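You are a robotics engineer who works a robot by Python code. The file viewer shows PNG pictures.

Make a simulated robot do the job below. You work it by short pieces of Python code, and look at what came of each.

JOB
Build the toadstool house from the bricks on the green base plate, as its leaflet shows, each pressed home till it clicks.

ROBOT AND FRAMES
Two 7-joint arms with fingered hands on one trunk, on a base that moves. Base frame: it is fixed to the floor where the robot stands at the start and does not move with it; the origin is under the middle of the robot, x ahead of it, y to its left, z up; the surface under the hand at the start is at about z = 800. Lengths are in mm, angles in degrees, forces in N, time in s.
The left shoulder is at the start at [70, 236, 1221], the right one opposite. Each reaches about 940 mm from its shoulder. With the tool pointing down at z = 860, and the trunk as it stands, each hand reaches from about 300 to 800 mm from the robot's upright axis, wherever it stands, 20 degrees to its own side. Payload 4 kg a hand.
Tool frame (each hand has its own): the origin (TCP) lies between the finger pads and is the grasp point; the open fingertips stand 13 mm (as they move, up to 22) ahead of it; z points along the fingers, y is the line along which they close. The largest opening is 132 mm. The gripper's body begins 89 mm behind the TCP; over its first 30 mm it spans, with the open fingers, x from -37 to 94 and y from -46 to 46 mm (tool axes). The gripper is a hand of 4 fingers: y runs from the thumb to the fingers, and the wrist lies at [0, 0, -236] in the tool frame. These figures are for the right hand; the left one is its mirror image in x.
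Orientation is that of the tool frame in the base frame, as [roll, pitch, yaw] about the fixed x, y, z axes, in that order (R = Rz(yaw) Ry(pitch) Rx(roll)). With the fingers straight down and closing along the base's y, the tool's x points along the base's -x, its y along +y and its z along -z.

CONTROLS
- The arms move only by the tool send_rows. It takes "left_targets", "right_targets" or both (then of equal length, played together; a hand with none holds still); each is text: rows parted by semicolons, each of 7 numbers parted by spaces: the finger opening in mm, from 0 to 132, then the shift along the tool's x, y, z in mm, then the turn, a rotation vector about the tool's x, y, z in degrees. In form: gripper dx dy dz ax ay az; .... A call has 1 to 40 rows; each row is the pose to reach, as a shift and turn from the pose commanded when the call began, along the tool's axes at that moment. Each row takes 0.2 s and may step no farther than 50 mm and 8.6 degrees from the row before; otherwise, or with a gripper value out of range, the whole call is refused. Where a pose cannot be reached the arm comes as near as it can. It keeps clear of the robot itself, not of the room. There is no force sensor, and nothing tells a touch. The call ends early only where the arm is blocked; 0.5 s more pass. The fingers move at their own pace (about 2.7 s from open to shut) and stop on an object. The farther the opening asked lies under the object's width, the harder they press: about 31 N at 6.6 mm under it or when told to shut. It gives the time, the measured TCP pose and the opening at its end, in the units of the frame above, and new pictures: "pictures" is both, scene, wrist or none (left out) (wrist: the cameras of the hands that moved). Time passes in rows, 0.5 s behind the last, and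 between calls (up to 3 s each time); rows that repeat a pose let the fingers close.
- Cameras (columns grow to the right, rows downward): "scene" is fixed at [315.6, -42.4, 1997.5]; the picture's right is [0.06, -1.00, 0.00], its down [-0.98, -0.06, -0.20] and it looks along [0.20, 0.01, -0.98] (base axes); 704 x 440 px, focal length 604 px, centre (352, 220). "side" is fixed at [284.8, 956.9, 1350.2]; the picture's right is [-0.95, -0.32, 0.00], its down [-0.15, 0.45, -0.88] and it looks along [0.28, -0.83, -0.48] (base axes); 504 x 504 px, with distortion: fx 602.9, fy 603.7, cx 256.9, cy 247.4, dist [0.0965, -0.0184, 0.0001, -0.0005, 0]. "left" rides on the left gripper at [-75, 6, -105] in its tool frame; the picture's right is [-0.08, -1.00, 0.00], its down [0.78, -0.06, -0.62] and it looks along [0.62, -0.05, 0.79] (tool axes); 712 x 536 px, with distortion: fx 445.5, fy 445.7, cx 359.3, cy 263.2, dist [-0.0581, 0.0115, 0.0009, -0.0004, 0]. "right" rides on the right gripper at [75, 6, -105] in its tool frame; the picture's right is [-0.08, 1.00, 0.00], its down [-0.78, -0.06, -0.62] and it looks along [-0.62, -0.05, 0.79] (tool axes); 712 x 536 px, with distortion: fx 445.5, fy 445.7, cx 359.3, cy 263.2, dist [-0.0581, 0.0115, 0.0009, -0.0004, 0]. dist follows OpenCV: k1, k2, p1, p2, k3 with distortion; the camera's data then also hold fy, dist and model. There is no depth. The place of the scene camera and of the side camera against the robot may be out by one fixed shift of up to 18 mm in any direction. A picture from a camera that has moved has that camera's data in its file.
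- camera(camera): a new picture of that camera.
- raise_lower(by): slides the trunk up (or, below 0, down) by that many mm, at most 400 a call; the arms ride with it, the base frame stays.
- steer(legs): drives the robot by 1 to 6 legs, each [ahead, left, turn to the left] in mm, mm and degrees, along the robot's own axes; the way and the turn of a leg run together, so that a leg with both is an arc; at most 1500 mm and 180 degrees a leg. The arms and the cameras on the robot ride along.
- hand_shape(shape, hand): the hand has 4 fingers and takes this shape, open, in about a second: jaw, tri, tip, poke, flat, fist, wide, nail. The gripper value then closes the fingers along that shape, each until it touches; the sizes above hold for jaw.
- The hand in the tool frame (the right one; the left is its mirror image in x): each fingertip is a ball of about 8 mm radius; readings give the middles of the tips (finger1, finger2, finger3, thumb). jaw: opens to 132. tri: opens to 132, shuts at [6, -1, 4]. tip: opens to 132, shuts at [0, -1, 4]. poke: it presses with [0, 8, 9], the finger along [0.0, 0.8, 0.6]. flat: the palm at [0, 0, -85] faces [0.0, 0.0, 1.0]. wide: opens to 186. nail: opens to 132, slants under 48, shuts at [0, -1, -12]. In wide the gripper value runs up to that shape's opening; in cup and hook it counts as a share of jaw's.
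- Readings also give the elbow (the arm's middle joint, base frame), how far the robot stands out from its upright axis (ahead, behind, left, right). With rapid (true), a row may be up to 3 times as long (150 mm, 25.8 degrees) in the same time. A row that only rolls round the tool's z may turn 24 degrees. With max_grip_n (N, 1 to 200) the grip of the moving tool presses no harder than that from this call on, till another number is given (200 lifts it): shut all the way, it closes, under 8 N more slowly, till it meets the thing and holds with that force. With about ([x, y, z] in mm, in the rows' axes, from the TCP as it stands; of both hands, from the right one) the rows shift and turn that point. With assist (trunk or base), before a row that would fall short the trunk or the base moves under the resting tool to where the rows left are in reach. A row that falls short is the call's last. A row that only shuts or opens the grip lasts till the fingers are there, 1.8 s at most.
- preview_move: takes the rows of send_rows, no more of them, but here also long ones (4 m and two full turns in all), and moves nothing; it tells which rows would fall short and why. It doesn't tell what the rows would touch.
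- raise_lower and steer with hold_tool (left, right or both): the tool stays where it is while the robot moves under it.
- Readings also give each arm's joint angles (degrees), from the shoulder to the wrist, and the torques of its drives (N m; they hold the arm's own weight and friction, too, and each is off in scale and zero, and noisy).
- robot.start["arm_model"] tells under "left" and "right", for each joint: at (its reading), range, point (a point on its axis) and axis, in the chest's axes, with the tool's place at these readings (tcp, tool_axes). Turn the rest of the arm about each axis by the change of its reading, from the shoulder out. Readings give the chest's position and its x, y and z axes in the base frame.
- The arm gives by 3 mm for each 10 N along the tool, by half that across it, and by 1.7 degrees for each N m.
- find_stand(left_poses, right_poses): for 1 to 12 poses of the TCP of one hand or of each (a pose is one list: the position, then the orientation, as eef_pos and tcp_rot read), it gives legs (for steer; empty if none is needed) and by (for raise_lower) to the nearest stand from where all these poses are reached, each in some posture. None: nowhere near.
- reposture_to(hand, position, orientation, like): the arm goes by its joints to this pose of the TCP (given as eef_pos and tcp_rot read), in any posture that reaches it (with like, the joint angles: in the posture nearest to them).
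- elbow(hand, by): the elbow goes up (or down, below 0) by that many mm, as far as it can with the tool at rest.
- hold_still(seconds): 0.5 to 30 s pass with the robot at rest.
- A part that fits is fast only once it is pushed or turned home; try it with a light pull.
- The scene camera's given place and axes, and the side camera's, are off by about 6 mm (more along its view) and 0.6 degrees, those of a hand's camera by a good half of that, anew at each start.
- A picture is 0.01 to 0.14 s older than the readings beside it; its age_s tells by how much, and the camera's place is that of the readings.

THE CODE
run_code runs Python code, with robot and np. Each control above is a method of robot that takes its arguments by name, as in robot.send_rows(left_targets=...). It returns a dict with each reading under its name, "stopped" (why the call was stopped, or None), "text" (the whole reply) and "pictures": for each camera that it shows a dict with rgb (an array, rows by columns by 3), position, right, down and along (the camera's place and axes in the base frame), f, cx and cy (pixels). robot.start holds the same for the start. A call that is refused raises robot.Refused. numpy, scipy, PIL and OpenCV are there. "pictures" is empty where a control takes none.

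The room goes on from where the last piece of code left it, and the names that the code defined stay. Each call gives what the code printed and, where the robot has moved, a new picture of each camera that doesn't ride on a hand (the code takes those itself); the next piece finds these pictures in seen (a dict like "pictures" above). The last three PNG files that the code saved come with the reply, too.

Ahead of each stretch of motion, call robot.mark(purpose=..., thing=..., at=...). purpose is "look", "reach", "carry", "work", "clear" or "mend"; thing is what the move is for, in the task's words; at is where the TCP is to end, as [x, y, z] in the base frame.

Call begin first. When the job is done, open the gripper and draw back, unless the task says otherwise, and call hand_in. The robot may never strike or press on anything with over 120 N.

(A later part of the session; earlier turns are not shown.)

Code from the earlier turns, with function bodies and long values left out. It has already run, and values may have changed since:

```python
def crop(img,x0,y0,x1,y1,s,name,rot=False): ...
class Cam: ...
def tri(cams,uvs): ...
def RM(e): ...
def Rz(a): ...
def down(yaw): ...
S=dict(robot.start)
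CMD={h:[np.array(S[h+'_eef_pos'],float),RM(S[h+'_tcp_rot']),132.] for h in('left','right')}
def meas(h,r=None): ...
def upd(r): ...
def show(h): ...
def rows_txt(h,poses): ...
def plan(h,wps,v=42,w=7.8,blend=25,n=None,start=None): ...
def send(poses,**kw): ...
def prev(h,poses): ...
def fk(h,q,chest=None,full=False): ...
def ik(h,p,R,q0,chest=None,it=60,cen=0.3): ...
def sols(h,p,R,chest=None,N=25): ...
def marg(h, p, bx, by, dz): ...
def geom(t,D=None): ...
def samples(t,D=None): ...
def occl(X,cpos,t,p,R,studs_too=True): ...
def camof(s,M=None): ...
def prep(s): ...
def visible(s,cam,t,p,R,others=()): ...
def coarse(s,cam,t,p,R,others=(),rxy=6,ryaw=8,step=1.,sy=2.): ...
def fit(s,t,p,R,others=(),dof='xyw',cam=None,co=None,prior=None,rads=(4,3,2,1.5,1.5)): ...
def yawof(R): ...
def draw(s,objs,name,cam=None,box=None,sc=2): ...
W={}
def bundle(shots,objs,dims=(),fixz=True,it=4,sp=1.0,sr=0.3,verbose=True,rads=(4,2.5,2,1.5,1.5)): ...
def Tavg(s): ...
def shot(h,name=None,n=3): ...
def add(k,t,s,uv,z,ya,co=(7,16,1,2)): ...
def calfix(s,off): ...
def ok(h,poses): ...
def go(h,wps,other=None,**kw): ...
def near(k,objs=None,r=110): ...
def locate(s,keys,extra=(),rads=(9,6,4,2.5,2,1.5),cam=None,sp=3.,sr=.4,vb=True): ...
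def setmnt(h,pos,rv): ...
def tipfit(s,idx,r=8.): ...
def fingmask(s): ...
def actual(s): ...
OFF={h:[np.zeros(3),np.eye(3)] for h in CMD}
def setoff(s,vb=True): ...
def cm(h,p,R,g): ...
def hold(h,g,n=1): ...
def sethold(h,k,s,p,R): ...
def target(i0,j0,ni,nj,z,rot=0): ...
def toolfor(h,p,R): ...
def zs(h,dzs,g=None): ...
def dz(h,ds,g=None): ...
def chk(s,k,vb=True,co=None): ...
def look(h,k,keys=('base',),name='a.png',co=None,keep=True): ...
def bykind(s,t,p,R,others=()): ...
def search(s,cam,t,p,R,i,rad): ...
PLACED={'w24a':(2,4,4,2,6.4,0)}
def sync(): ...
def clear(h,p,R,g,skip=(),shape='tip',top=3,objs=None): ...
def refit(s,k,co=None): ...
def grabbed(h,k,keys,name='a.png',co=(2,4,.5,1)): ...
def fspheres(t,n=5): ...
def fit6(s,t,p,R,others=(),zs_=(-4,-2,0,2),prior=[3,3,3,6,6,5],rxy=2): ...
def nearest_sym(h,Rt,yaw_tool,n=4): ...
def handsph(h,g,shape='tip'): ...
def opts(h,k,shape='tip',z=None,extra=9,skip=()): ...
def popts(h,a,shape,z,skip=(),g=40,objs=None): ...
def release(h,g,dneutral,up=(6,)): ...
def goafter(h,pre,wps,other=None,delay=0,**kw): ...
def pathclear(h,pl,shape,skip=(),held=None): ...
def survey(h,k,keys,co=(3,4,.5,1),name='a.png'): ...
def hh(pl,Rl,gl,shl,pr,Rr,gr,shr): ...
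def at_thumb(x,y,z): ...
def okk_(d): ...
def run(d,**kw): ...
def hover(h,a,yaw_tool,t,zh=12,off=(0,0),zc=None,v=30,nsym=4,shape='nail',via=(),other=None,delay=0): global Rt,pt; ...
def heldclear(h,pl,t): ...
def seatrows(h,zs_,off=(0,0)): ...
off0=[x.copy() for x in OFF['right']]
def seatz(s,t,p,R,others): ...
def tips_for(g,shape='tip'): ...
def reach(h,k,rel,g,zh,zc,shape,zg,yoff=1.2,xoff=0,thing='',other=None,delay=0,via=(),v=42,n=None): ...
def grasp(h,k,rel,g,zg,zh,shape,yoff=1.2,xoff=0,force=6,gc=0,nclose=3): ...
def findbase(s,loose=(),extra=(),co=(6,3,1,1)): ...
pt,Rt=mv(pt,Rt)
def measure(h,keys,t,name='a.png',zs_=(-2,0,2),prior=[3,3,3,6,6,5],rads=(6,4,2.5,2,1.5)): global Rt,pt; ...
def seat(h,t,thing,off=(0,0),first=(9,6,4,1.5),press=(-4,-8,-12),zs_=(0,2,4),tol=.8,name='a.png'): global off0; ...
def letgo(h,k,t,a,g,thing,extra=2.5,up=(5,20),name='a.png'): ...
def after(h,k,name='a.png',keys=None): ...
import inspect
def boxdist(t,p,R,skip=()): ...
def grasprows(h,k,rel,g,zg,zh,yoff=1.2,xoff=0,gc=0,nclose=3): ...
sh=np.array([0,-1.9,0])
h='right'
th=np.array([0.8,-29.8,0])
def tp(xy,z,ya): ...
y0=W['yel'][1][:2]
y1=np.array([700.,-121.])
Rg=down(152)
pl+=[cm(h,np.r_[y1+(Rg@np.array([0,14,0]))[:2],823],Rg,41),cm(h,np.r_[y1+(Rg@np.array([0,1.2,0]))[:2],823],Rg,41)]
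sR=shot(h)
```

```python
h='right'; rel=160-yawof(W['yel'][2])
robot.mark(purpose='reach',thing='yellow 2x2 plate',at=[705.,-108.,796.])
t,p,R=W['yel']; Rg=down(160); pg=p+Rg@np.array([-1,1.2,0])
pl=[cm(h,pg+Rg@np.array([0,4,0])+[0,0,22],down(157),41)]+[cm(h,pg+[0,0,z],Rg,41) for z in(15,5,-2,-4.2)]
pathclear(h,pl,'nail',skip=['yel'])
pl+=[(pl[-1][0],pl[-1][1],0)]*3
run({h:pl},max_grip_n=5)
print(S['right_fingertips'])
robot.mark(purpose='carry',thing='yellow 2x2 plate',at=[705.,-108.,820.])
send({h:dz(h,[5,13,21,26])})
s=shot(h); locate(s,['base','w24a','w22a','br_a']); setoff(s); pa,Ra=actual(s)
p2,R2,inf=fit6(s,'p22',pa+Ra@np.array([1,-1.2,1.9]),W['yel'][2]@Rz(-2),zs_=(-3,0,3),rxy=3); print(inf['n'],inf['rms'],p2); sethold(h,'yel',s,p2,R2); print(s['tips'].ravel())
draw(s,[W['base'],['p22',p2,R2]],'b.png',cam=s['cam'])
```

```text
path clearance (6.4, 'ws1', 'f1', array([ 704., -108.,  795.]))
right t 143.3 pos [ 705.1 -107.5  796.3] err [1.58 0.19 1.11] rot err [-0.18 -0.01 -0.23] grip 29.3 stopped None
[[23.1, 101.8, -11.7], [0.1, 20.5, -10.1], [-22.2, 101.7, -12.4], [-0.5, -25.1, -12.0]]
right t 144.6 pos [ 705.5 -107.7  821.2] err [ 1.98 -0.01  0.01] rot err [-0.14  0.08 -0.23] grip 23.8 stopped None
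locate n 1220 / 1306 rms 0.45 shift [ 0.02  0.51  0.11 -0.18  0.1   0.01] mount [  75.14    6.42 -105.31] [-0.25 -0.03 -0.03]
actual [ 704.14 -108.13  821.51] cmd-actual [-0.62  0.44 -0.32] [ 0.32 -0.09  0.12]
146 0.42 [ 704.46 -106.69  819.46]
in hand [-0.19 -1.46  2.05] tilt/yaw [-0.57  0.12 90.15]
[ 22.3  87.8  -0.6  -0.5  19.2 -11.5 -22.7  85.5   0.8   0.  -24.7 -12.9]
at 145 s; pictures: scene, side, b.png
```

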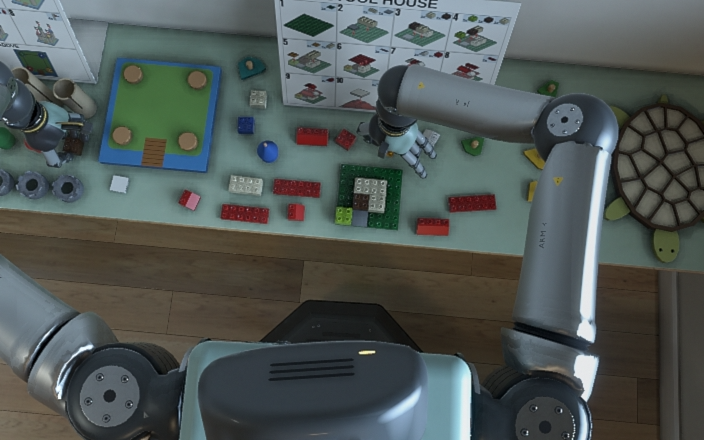

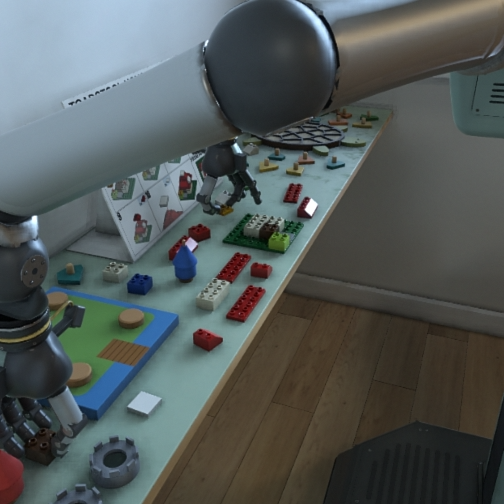

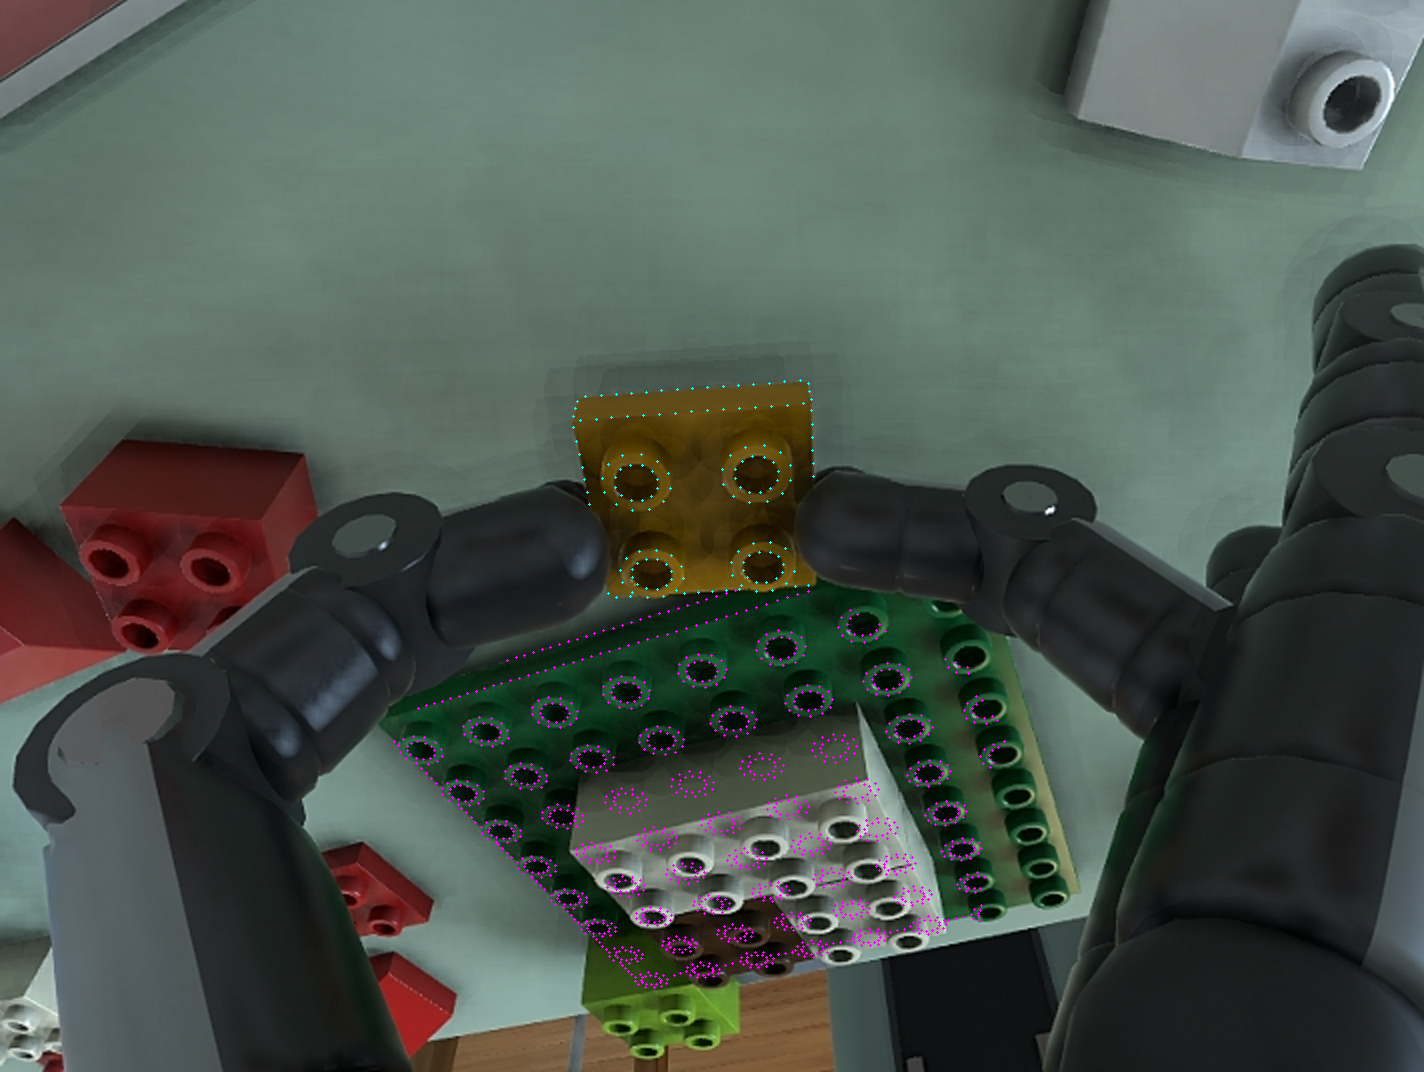

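```python
W.pop('yel')
s=shot('left'); prep(s); s['cam']=camof(s); pa,Ra=s['T']; o=OFF['left']
p2,R2,inf=fit6(s,'b22',pa+Ra@np.array([0,3.3,21.5]),W['br_b'][2],zs_=(-1.5,0,1.5),rxy=3); print(inf['n'],inf['rms'],p2); sethold('left','br_b',s,p2,R2)
draw(s,[['b22',p2,R2]],'a.png',cam=s['cam'])
W.pop('br_b')
h='left'; p0,R0,g=CMD[h]
via=[(np.array([655,470,905.]),down(250),g),(np.array([600,250,905.]),down(210),g)]
OFFb=[x.copy() for x in OFF[h]]; OFF[h]=[np.array([2.,0,-.5]),np.eye(3)]
pl=hover(h,(2,2,2,2,25.6),177,'b22',zh=14,zc=890,shape='jaw',via=via,v=42)
pR=plan('right',[(CMD['right'][0]+[0,0,35],CMD['right'][1],0),(np.array([650,-225,868.]),down(140),0)],v=25); pathclear('right',pR,'nail')
print(len(pl),len(pR),hh(pl[-1][0],pl[-1][1],26,'jaw',pR[-1][0],pR[-1][1],26,'nail'))
okk_({'left':pl,'right':pR})
```

```text
143 0.44 [671.89 542.86 799.44]
in hand [ 0.67  1.9  21.71] tilt/yaw [0.18 0.81 0.4 ]
hover [587.97 -56.63 861.32] [  1.25  -0.29 177.6 ]
path clearance (6.4, 'tube', 'f2', array([673., 542., 845.]))
held clearance (9.8, 'br_a', array([588., -57., 861.]))
path clearance (12.0, 'ws1', 'f1', array([ 704., -108.,  833.]))
19 9 (np.float64(77.0), 'body', 'body')
at 145 s; pictures: scene, side, a.png
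```

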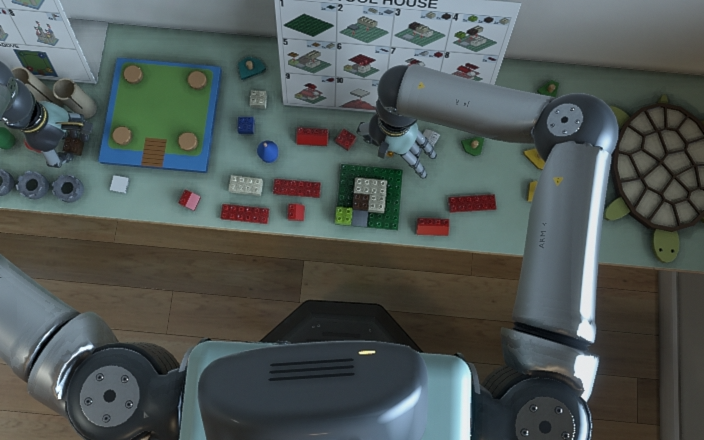

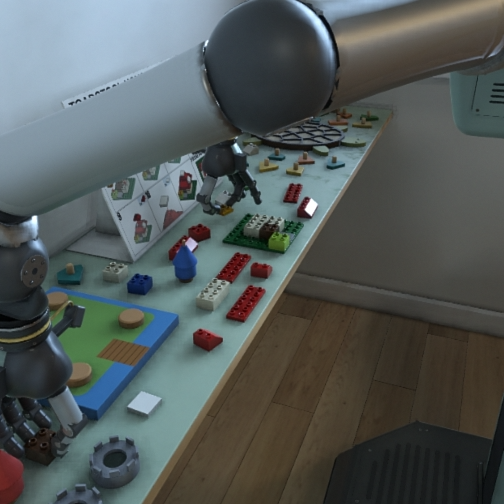

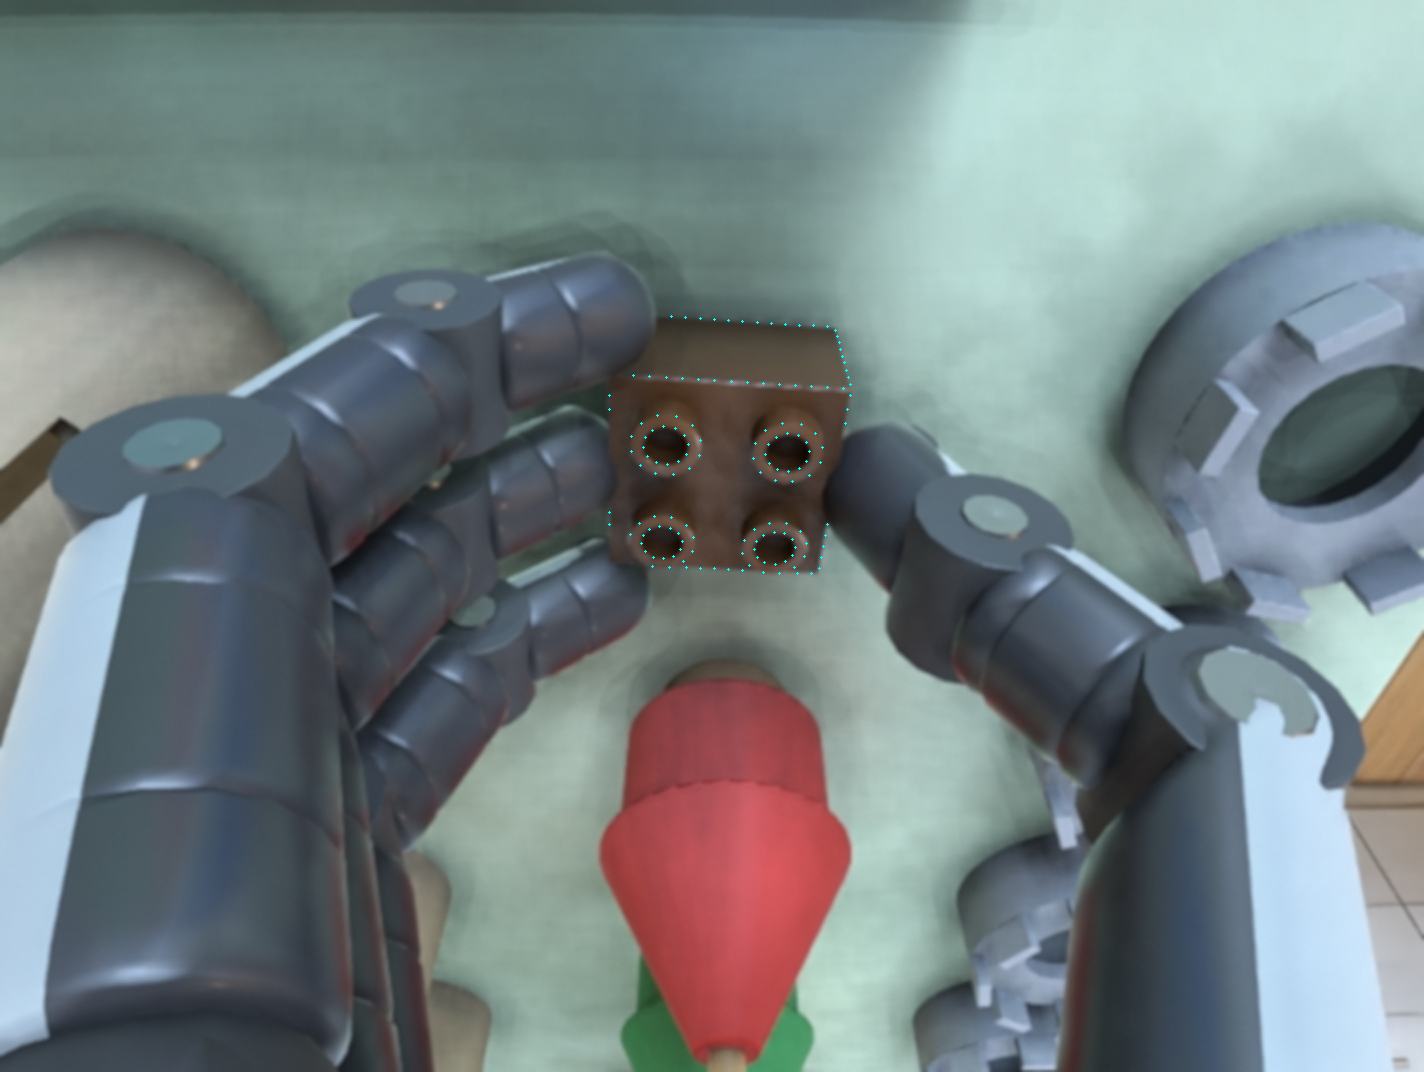

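```python
pR=plan('right',[(CMD['right'][0]+[0,0,35],CMD['right'][1],0),(np.array([650,-240,862.]),down(140),0)],v=25); pathclear('right',pR,'nail')
robot.mark(purpose='carry',thing='second brown 2x2 brick',at=[588.,-57.,847.])
run({'left':pl,'right':pR})
s,p2,R2=measure('left',None,'b22')
```

```text
path clearance (12.5, 'ws1', 'f1', array([ 704., -108.,  834.]))
left t 149.6 pos [587.4 -59.3 861.3] err [-2.57 -2.67  0.48] rot err [ 0.03 -0.01  0.1 ] grip 25.7 stopped None
right t 149.6 pos [ 649.7 -240.8  861.9] err [-0.3 -0.8 -0.1] rot err [-0.06 -0.08 -0.1 ] grip 23.6 stopped None
base moved [1.5  0.15 0.  ] -0.07 510 0.49
locate n 920 / 982 rms 0.54 shift [-0.15  0.37 -0.04 -0.14 -0.04 -0.  ] mount [-70.66   7.84 -99.85] [ 0.07 -0.41  0.11]
actual [588.4  -58.16 861.61] cmd-actual [ 1.57  1.53 -0.79] [ 0.16  0.01 -0.02]
fit 133 / 148 0.47
in hand [ 0.58  1.41 21.9 ] tilt/yaw [-1.56 -0.17  0.91]
REL target [ 1.3  -1.11 14.1 ] rot [-0.97  1.58  0.59] tips [-22.8  19.7   5.4  -0.3  24.4   6.1  23.8  19.2   4.3  -0.3 -22.2   4.1]
at 150 s; pictures: scene, side, a.png
```

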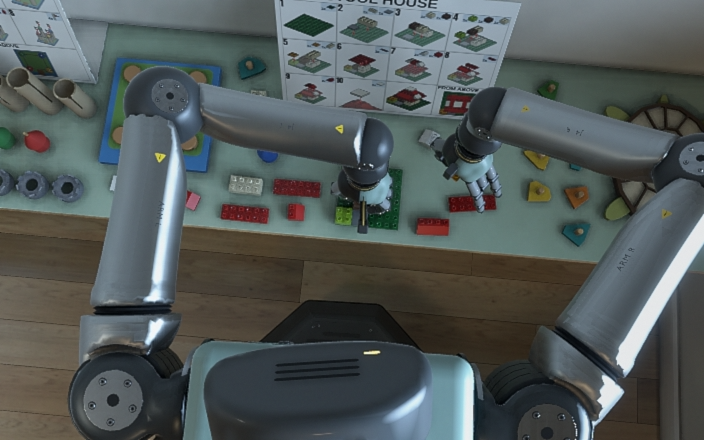

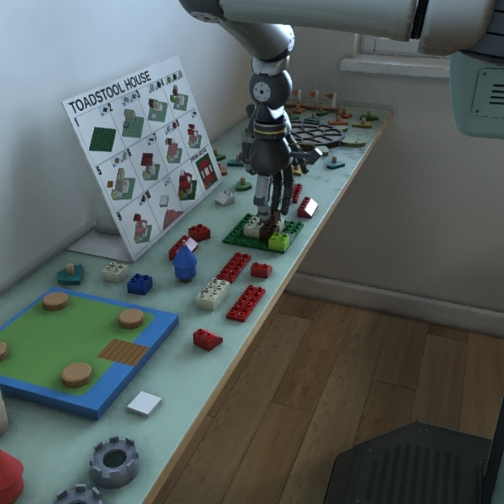

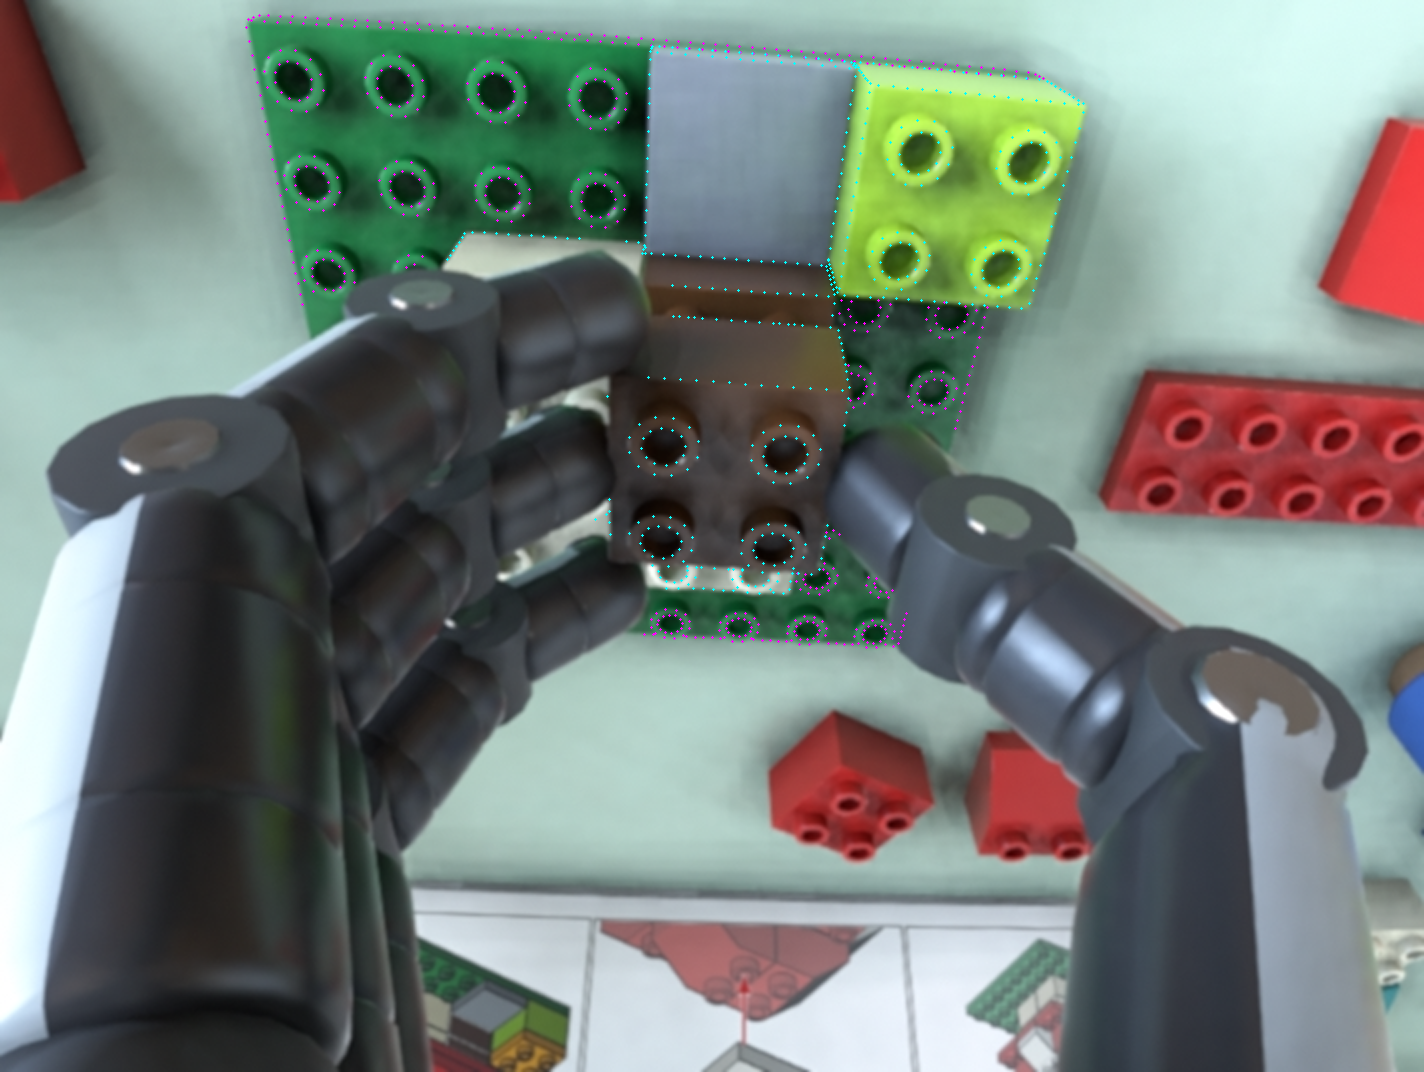

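```python
s,p2,R2=seat('left','b22','the second brown brick',press=(-4,-8,-11))
```

```text
left t 150.9 pos [589.2 -56.2 849.4] err [-1.6  -1.45  1.24] rot err [-0.2  -0.02  0.1 ] grip 25.1 stopped None
locate n 893 / 958 rms 0.54 shift [-0.43 -0.72  0.68 -0.07 -0.1   0.19] mount [ -70.89    8.96 -100.56] [ 0.14 -0.35 -0.09]
actual [589.33 -55.8  850.2 ] cmd-actual [ 1.47  1.06 -2.03] [ 0.24  0.15 -0.23]
fit 120 / 133 0.45
in hand [ 0.72  1.55 21.32] tilt/yaw [-1.6  -0.14  1.15]
REL target [-0.32  0.27  3.33] rot [ 0.17 -0.04  0.44] tips [-23.   18.7   4.6  -0.1  23.6   5.   22.9  18.8   5.1   0.  -20.8   3. ]
force 4
left t 152.0 pos [589.2 -55.3 843.1] err [-1.6  -0.55  5.94] rot err [-0.31 -0.21  0.2 ] grip 25.3 stopped None
locate n 871 / 959 rms 0.53 shift [-0.59 -0.54  0.44 -0.07 -0.04  0.11] mount [ -71.06    8.79 -100.32] [ 0.13 -0.42 -0.01]
actual [589.22 -55.78 842.9 ] cmd-actual [ 1.58  1.03 -5.73] [ 0.4   0.2  -0.22]
fit 117 / 125 0.48
in hand [ 0.94  1.63 14.69] tilt/yaw [-2.94 -0.33  1.11]
REL target [-0.42  0.36  2.67] rot [0.03 1.14 0.39] tips [-22.6  18.4   4.3  -0.1  23.6   5.   23.3  18.1   4.1   0.  -20.8   3. ]
force 16
z: dz 3.18 tilt [0. 0.] rms 0.53 n 117 | zuv: dz 3.20 tilt [0.04 0.15] rms 0.50 n 117
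at 152 s; pictures: scene, side, a.png
```

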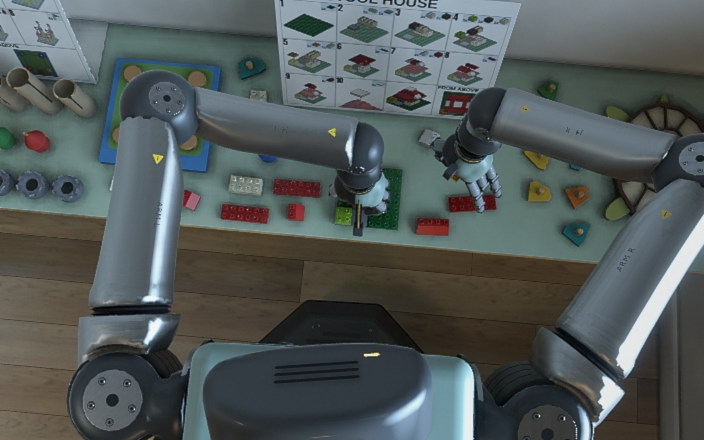

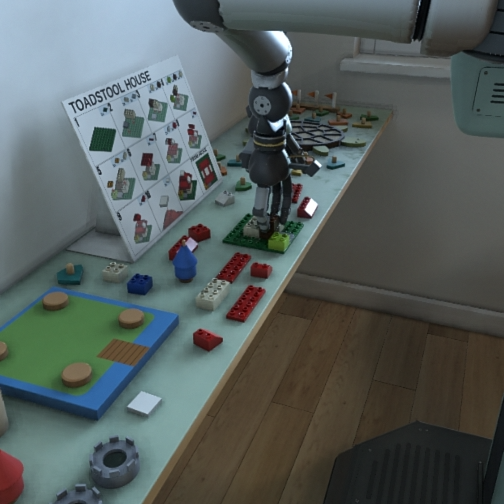

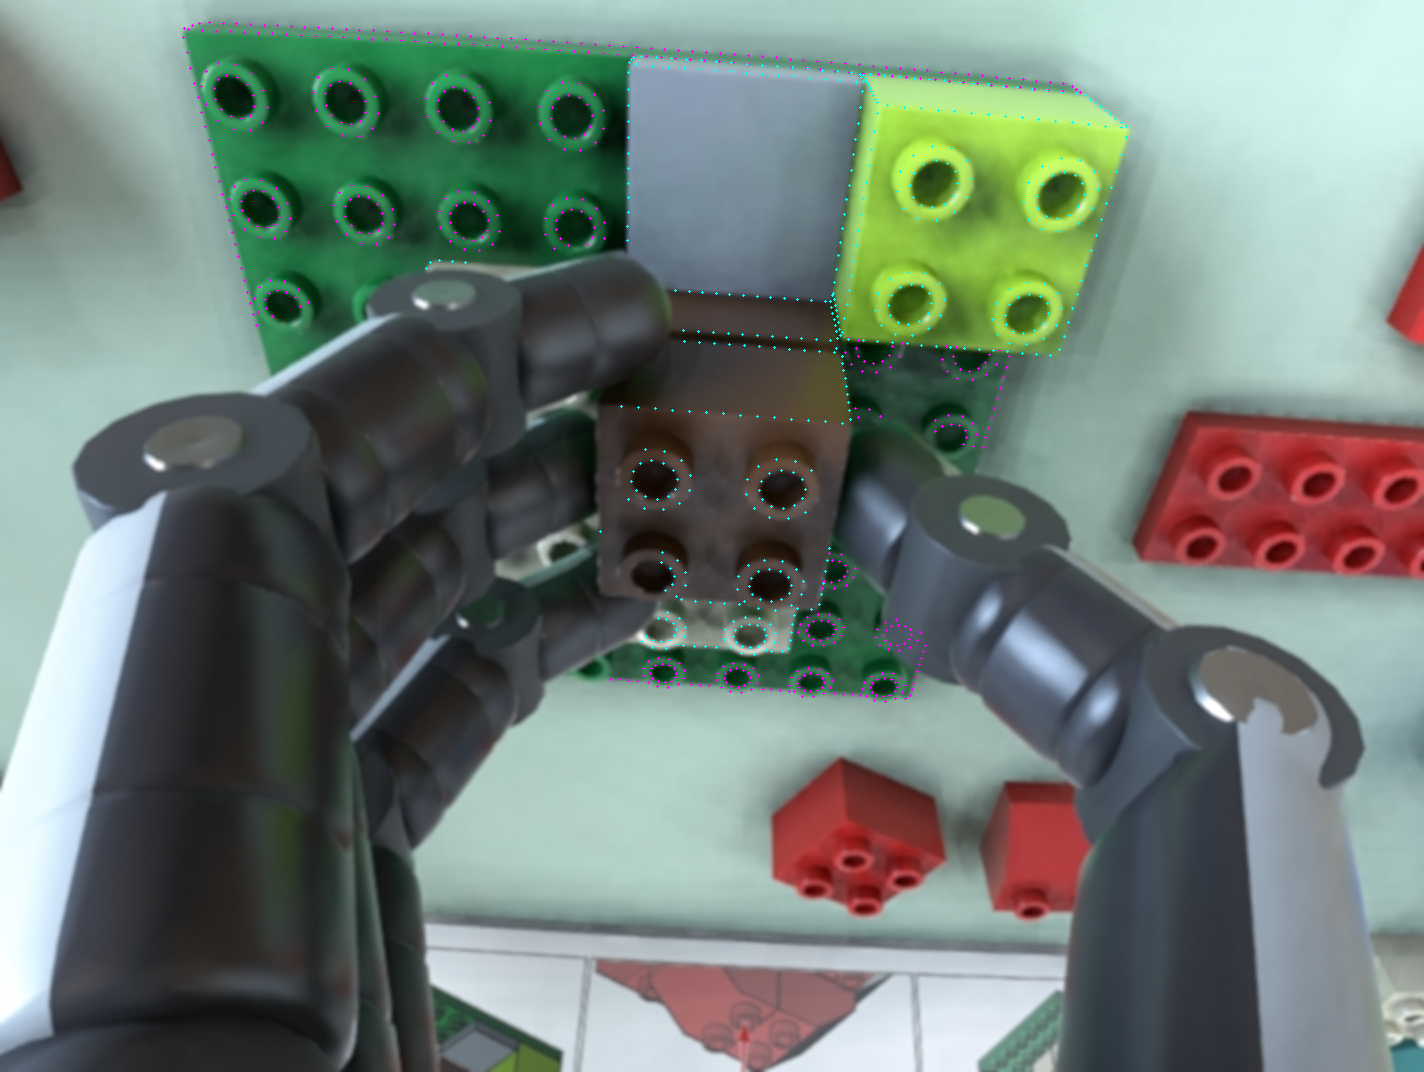

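```python
h='left'
W['br_b']=['b22',pt.copy(),Rt.copy()]; PLACED['br_b']=(2,2,2,2,25.6,0); sync()
dn=off0[0][2]-OFF[h][0][2]+1.5; OFF[h]=[x.copy() for x in off0]
pl=release(h,40,dn,up=(10,))
Rh=down(yawof(W['base'][2])+270); pc=pt+Rh@np.array([0,.7,0])
pl+=[cm(h,np.r_[pc[:2],868.5],Rh,40)]*1+[cm(h,np.r_[pc[:2],869],Rh,0)]+[cm(h,np.r_[pc[:2],869],Rh,0)]
robot.mark(purpose='work',thing='press the second brown brick home from above',at=[float(pc[0]),float(pc[1]),861.])
run({h:pl})
s=after(h,'br_b')
```

```text
left t 156.9 pos [589.8 -57.7 868.7] err [-1.53 -0.22  0.49] rot err [-0.16 -0.02  0.3 ] grip 0.0 stopped None
locate n 795 / 1031 rms 0.55 shift [-0.46  2.05  0.78 -0.1   0.02 -0.43] mount [ -71.03    6.17 -100.68] [ 0.1  -0.47  0.53]
actual [589.87 -56.03 869.15] cmd-actual [ 1.45 -1.45 -0.94] [ 0.32 -0.01  0.2 ]
z: dz 0.44 tilt [0. 0.] rms 0.59 n 19 | zuv: dz -0.50 tilt [-3.49  0.35] rms 0.85 n 19
[-23.   -1.    2.3  -0.2   9.8   4.9  22.9  -0.2   3.1  -0.1  -3.1   1.7]
at 157 s; pictures: scene, side, a.png
```

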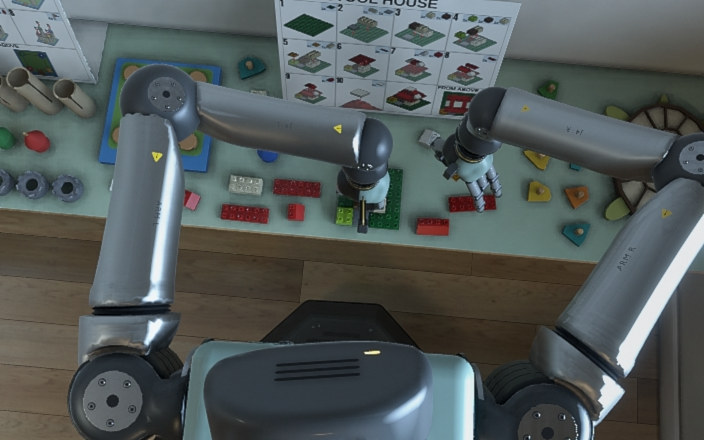

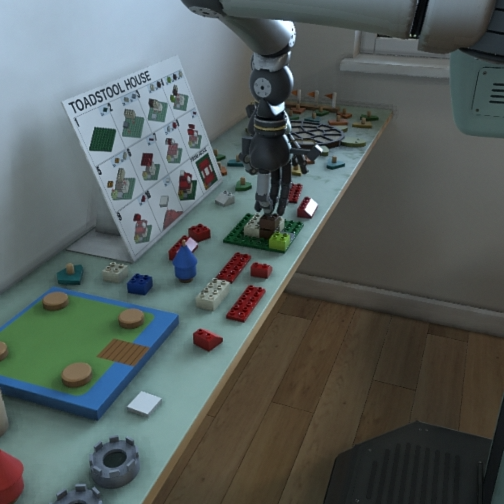

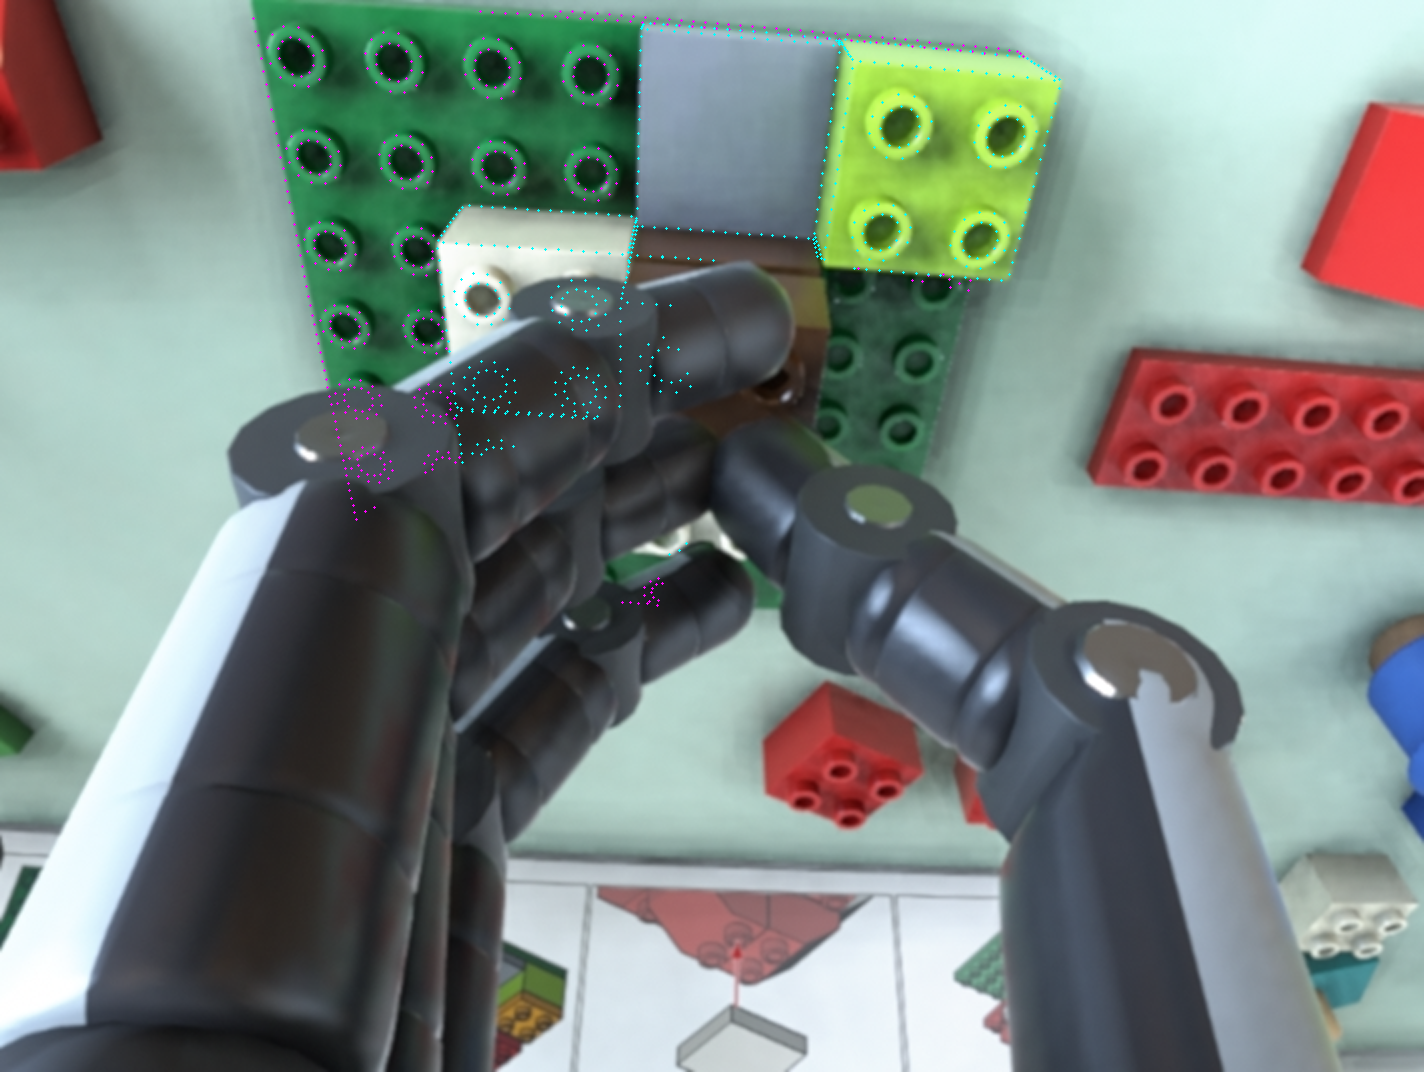

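```python
h='left'; pc=pt+Rh@np.array([0,-4.5,0]); off0=[x.copy() for x in OFF[h]]
run({h:[cm(h,np.r_[pc[:2],z],Rh,0) for z in(867,863,858,854,851.5)]})
s=shot(h); locate(s,['base','gtile','lime'],extra=[W[k] for k in('br_a','br_b','w22a','w24a')],rads=(6,4,2.5,2,1.5)); setoff(s); print('force',(off0[0][2]-OFF[h][0][2])/.3,s['tips'].ravel())
OFF[h]=off0
draw(s,[W[k] for k in('base','br_b','br_a')],'a.png',cam=s['cam'])
```

```text
left t 158.4 pos [588.9 -58.3 861.6] err [-2.5  -3.03 11.04] rot err [-0.93 -0.27 -0.13] grip 0.0 stopped None
locate n 693 / 901 rms 0.51 shift [ 0.54  0.72  0.55 -0.08  0.01 -0.35] mount [ -69.98    7.47 -100.45] [ 0.12 -0.47  0.45]
actual [589.99 -58.   862.23] cmd-actual [  1.41   2.73 -11.67] [0.98 0.31 0.49]
force 35.76467055496437 [-23.2 -12.2  -3.2  -0.7  12.5   3.7  23.1 -12.4  -3.3   0.6   1.2  -0.2]
at 159 s; pictures: scene, side, a.png
```

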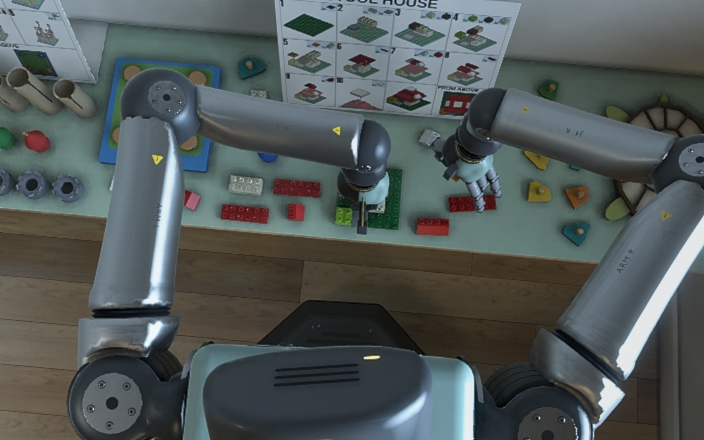

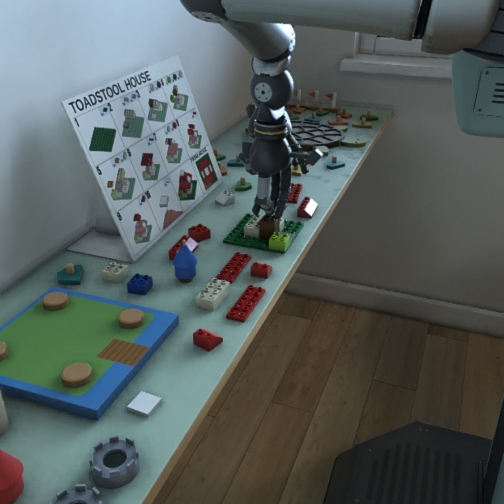

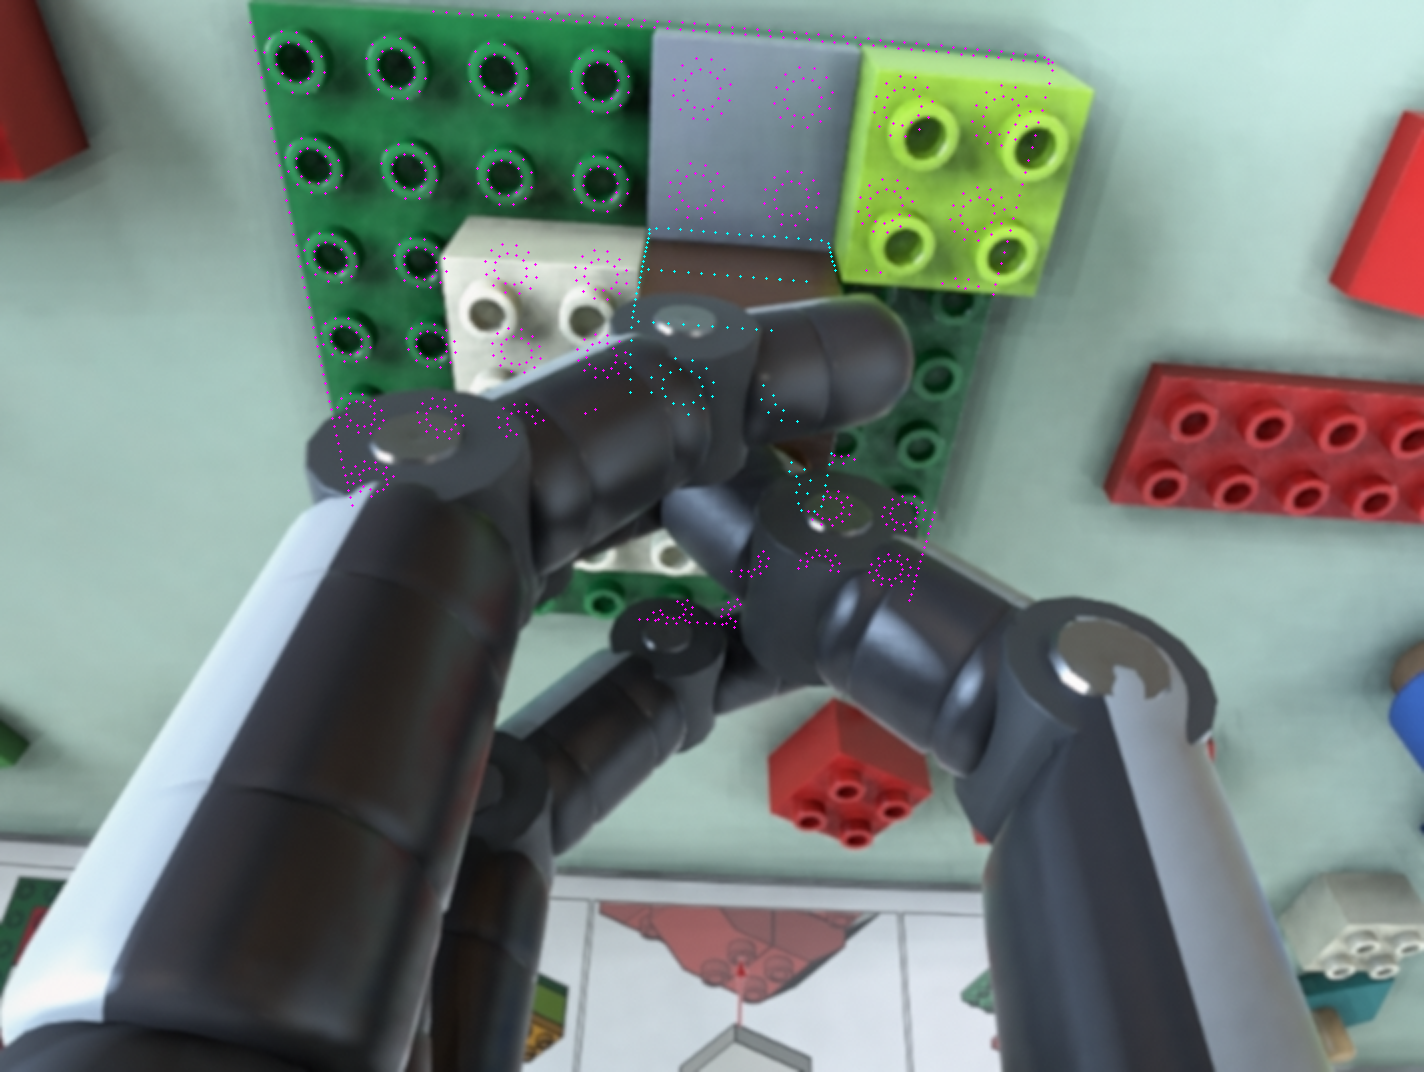

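```python
for sh in('nail','tip','jaw'): opts('left','w22b',sh)
popts('left',(2,4,2,2,25.6),'nail',14)
popts('left',(2,4,2,2,25.6),'tip',21.5)
for sh in('nail','tip','jaw'): opts('left','w24b',sh)
```

```text
w22b left nail rel 0 yaw -88 [(-11.5, 'knob', 'f1'), (-8.0, 'puz', 'f1'), (3.9, 'blue', 'th')]
w22b left nail rel 90 yaw 2 [(-4.1, 'leaflet', 'th'), (-1.7, 'castle', 'f3'), (0.6, 'peg', 'f3')]
w22b left nail rel 180 yaw 92 [(-8.1, 'tower', 'f1'), (-8.1, 'blue', 'f3'), (-2.2, 'tower', 'f1')]
w22b left nail rel 270 yaw 182 [(-13.6, 'leaflet', 'f1'), (30.2, 'castle', 'th'), (32.7, 'rs4a', 'f3')]
w22b left tip rel 0 yaw -88 [(-0.7, 'knob', 'f1'), (3.1, 'blue', 'th'), (3.5, 'puz', 'f1')]
w22b left tip rel 90 yaw 2 [(-0.7, 'leaflet', 'th'), (0.5, 'castle', 'f1'), (2.8, 'peg', 'f3')]
w22b left tip rel 180 yaw 92 [(-8.1, 'tower', 'f1'), (-2.2, 'tower', 'f1'), (4.0, 'blue', 'f2')]
w22b left tip rel 270 yaw 182 [(-12.2, 'leaflet', 'f1'), (32.4, 'puz', 'th'), (33.2, 'rs4a', 'f3')]
w22b left jaw rel 0 yaw -88 [(3.6, 'puz', 'f1'), (3.6, 'blue', 'th'), (7.9, 'knob', 'f1')]
w22b left jaw rel 90 yaw 2 [(-0.5, 'leaflet', 'th'), (10.7, 'puz', 'f3'), (11.2, 'blue', 'f1')]
w22b left jaw rel 180 yaw 92 [(1.7, 'blue', 'f3'), (5.7, 'puz', 'th'), (12.3, 'knob', 'th')]
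w22b left jaw rel 270 yaw 182 [(-12.0, 'leaflet', 'f1'), (29.1, 'puz', 'f1'), (33.4, 'blue', 'th')]
place (2, 4, 2, 2, 25.6) nail -93 [(-4.6, 'br_b', 'th'), (12.0, 'br_a', 'th'), (12.0, 'r22', 'f1')]
place (2, 4, 2, 2, 25.6) nail -3 [(12.0, 'w24a', 'th'), (12.2, 'br_b', 'th'), (19.1, 'w22a', 'th')]
place (2, 4, 2, 2, 25.6) nail 87 [(-3.5, 'br_b', 'f2'), (-1.0, 'lime', 'f3'), (13.6, 'br_a', 'f2')]
place (2, 4, 2, 2, 25.6) nail 177 [(12.9, 'br_b', 'th'), (13.6, 'w24a', 'f2'), (20.6, 'w22a', 'f2')]
place (2, 4, 2, 2, 25.6) tip -93 [(-9.0, 'br_b', 'th'), (5.0, 'br_a', 'th'), (12.8, 'w24a', 'f2')]
place (2, 4, 2, 2, 25.6) tip -3 [(5.0, 'w24a', 'th'), (12.0, 'br_b', 'th'), (14.5, 'w22a', 'th')]
place (2, 4, 2, 2, 25.6) tip 87 [(-8.0, 'br_b', 'f2'), (4.8, 'br_a', 'f2'), (12.8, 'w24a', 'f2')]
place (2, 4, 2, 2, 25.6) tip 177 [(4.8, 'w24a', 'f2'), (12.1, 'br_b', 'f2'), (14.8, 'w22a', 'f2')]
w24b left nail rel 0 yaw -94 [(-12.0, 'tower', 'f3'), (-8.7, 'tower', 'f3'), (-2.3, 'tower', 'f3')]
w24b left nail rel 90 yaw -4 [(-8.0, 'castle', 'f3'), (1.7, 'rs2b', 'f1'), (9.4, 'p1', 'th')]
w24b left nail rel 180 yaw 86 [(-1.9, 'p2', 'f3'), (9.1, 'tower', 'th'), (13.7, 'tower', 'th')]
w24b left nail rel 270 yaw 176 [(-6.2, 'p1', 'f1'), (-0.7, 'rs2a', 'f3'), (20.1, 'castle', 'th')]
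w24b left tip rel 0 yaw -94 [(-10.5, 'tower', 'f3'), (-8.8, 'tower', 'f3'), (-2.3, 'tower', 'f3')]
w24b left tip rel 90 yaw -4 [(0.5, 'castle', 'f3'), (3.5, 'rs2b', 'f1'), (6.4, 'p1', 'th')]
w24b left tip rel 180 yaw 86 [(9.1, 'p2', 'f2'), (13.0, 'tower', 'th'), (16.5, 'tower', 'th')]
w24b left tip rel 270 yaw 176 [(-0.7, 'rs2a', 'f3'), (6.0, 'p1', 'f1'), (24.1, 'tower', 'f1')]
w24b left jaw rel 0 yaw -94 [(-0.7, 'tower', 'f3'), (2.5, 'tower', 'f3'), (6.7, 'tower', 'f3')]
w24b left jaw rel 90 yaw -4 [(7.0, 'p1', 'th'), (15.0, 'p2', 'f1'), (23.6, 'castle', 'f3')]
w24b left jaw rel 180 yaw 86 [(8.7, 'p2', 'f1'), (13.2, 'tower', 'th'), (16.7, 'tower', 'th')]
w24b left jaw rel 270 yaw 176 [(7.0, 'p1', 'f1'), (13.1, 'p2', 'f3'), (17.0, 'tower', 'f1')]
at 159 s; pictures: none, as the robot has not moved
```

```python
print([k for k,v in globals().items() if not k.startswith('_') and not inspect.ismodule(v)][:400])
```

```text
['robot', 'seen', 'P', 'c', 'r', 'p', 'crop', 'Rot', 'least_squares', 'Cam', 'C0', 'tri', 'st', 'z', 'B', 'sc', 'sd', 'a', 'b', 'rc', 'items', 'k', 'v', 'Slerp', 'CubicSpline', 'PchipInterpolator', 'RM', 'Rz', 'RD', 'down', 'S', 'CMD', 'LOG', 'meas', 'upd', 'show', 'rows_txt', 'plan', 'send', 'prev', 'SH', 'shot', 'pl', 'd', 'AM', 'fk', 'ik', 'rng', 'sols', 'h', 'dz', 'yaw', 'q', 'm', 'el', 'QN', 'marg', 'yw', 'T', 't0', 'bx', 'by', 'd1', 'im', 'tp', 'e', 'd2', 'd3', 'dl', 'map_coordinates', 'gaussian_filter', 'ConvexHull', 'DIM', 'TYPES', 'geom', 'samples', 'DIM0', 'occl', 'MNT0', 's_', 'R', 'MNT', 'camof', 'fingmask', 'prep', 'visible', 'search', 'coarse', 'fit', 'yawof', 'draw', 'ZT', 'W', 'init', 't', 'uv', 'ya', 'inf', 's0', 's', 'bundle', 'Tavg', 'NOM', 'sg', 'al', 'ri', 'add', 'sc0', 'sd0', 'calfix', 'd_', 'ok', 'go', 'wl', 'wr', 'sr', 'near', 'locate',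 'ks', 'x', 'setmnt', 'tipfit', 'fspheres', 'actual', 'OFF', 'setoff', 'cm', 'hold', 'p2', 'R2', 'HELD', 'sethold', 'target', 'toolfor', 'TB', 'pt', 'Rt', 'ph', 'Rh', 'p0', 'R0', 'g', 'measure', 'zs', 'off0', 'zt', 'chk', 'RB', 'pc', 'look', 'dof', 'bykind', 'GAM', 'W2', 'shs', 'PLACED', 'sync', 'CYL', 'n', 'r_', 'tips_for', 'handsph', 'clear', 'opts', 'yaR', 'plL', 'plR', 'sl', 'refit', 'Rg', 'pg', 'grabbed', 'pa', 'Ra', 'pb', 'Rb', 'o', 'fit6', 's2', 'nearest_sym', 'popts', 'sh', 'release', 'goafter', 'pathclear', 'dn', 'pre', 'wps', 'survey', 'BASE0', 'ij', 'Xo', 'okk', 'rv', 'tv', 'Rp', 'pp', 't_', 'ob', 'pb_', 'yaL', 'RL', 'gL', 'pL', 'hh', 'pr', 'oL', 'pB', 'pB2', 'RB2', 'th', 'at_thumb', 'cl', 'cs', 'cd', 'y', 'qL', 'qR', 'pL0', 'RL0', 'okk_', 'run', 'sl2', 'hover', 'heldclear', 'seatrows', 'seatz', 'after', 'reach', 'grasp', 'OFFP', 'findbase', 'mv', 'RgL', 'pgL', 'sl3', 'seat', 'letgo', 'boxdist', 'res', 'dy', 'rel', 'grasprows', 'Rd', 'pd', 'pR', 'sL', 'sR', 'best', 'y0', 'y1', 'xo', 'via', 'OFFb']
at 159 s; pictures: none, as the robot has not moved
```

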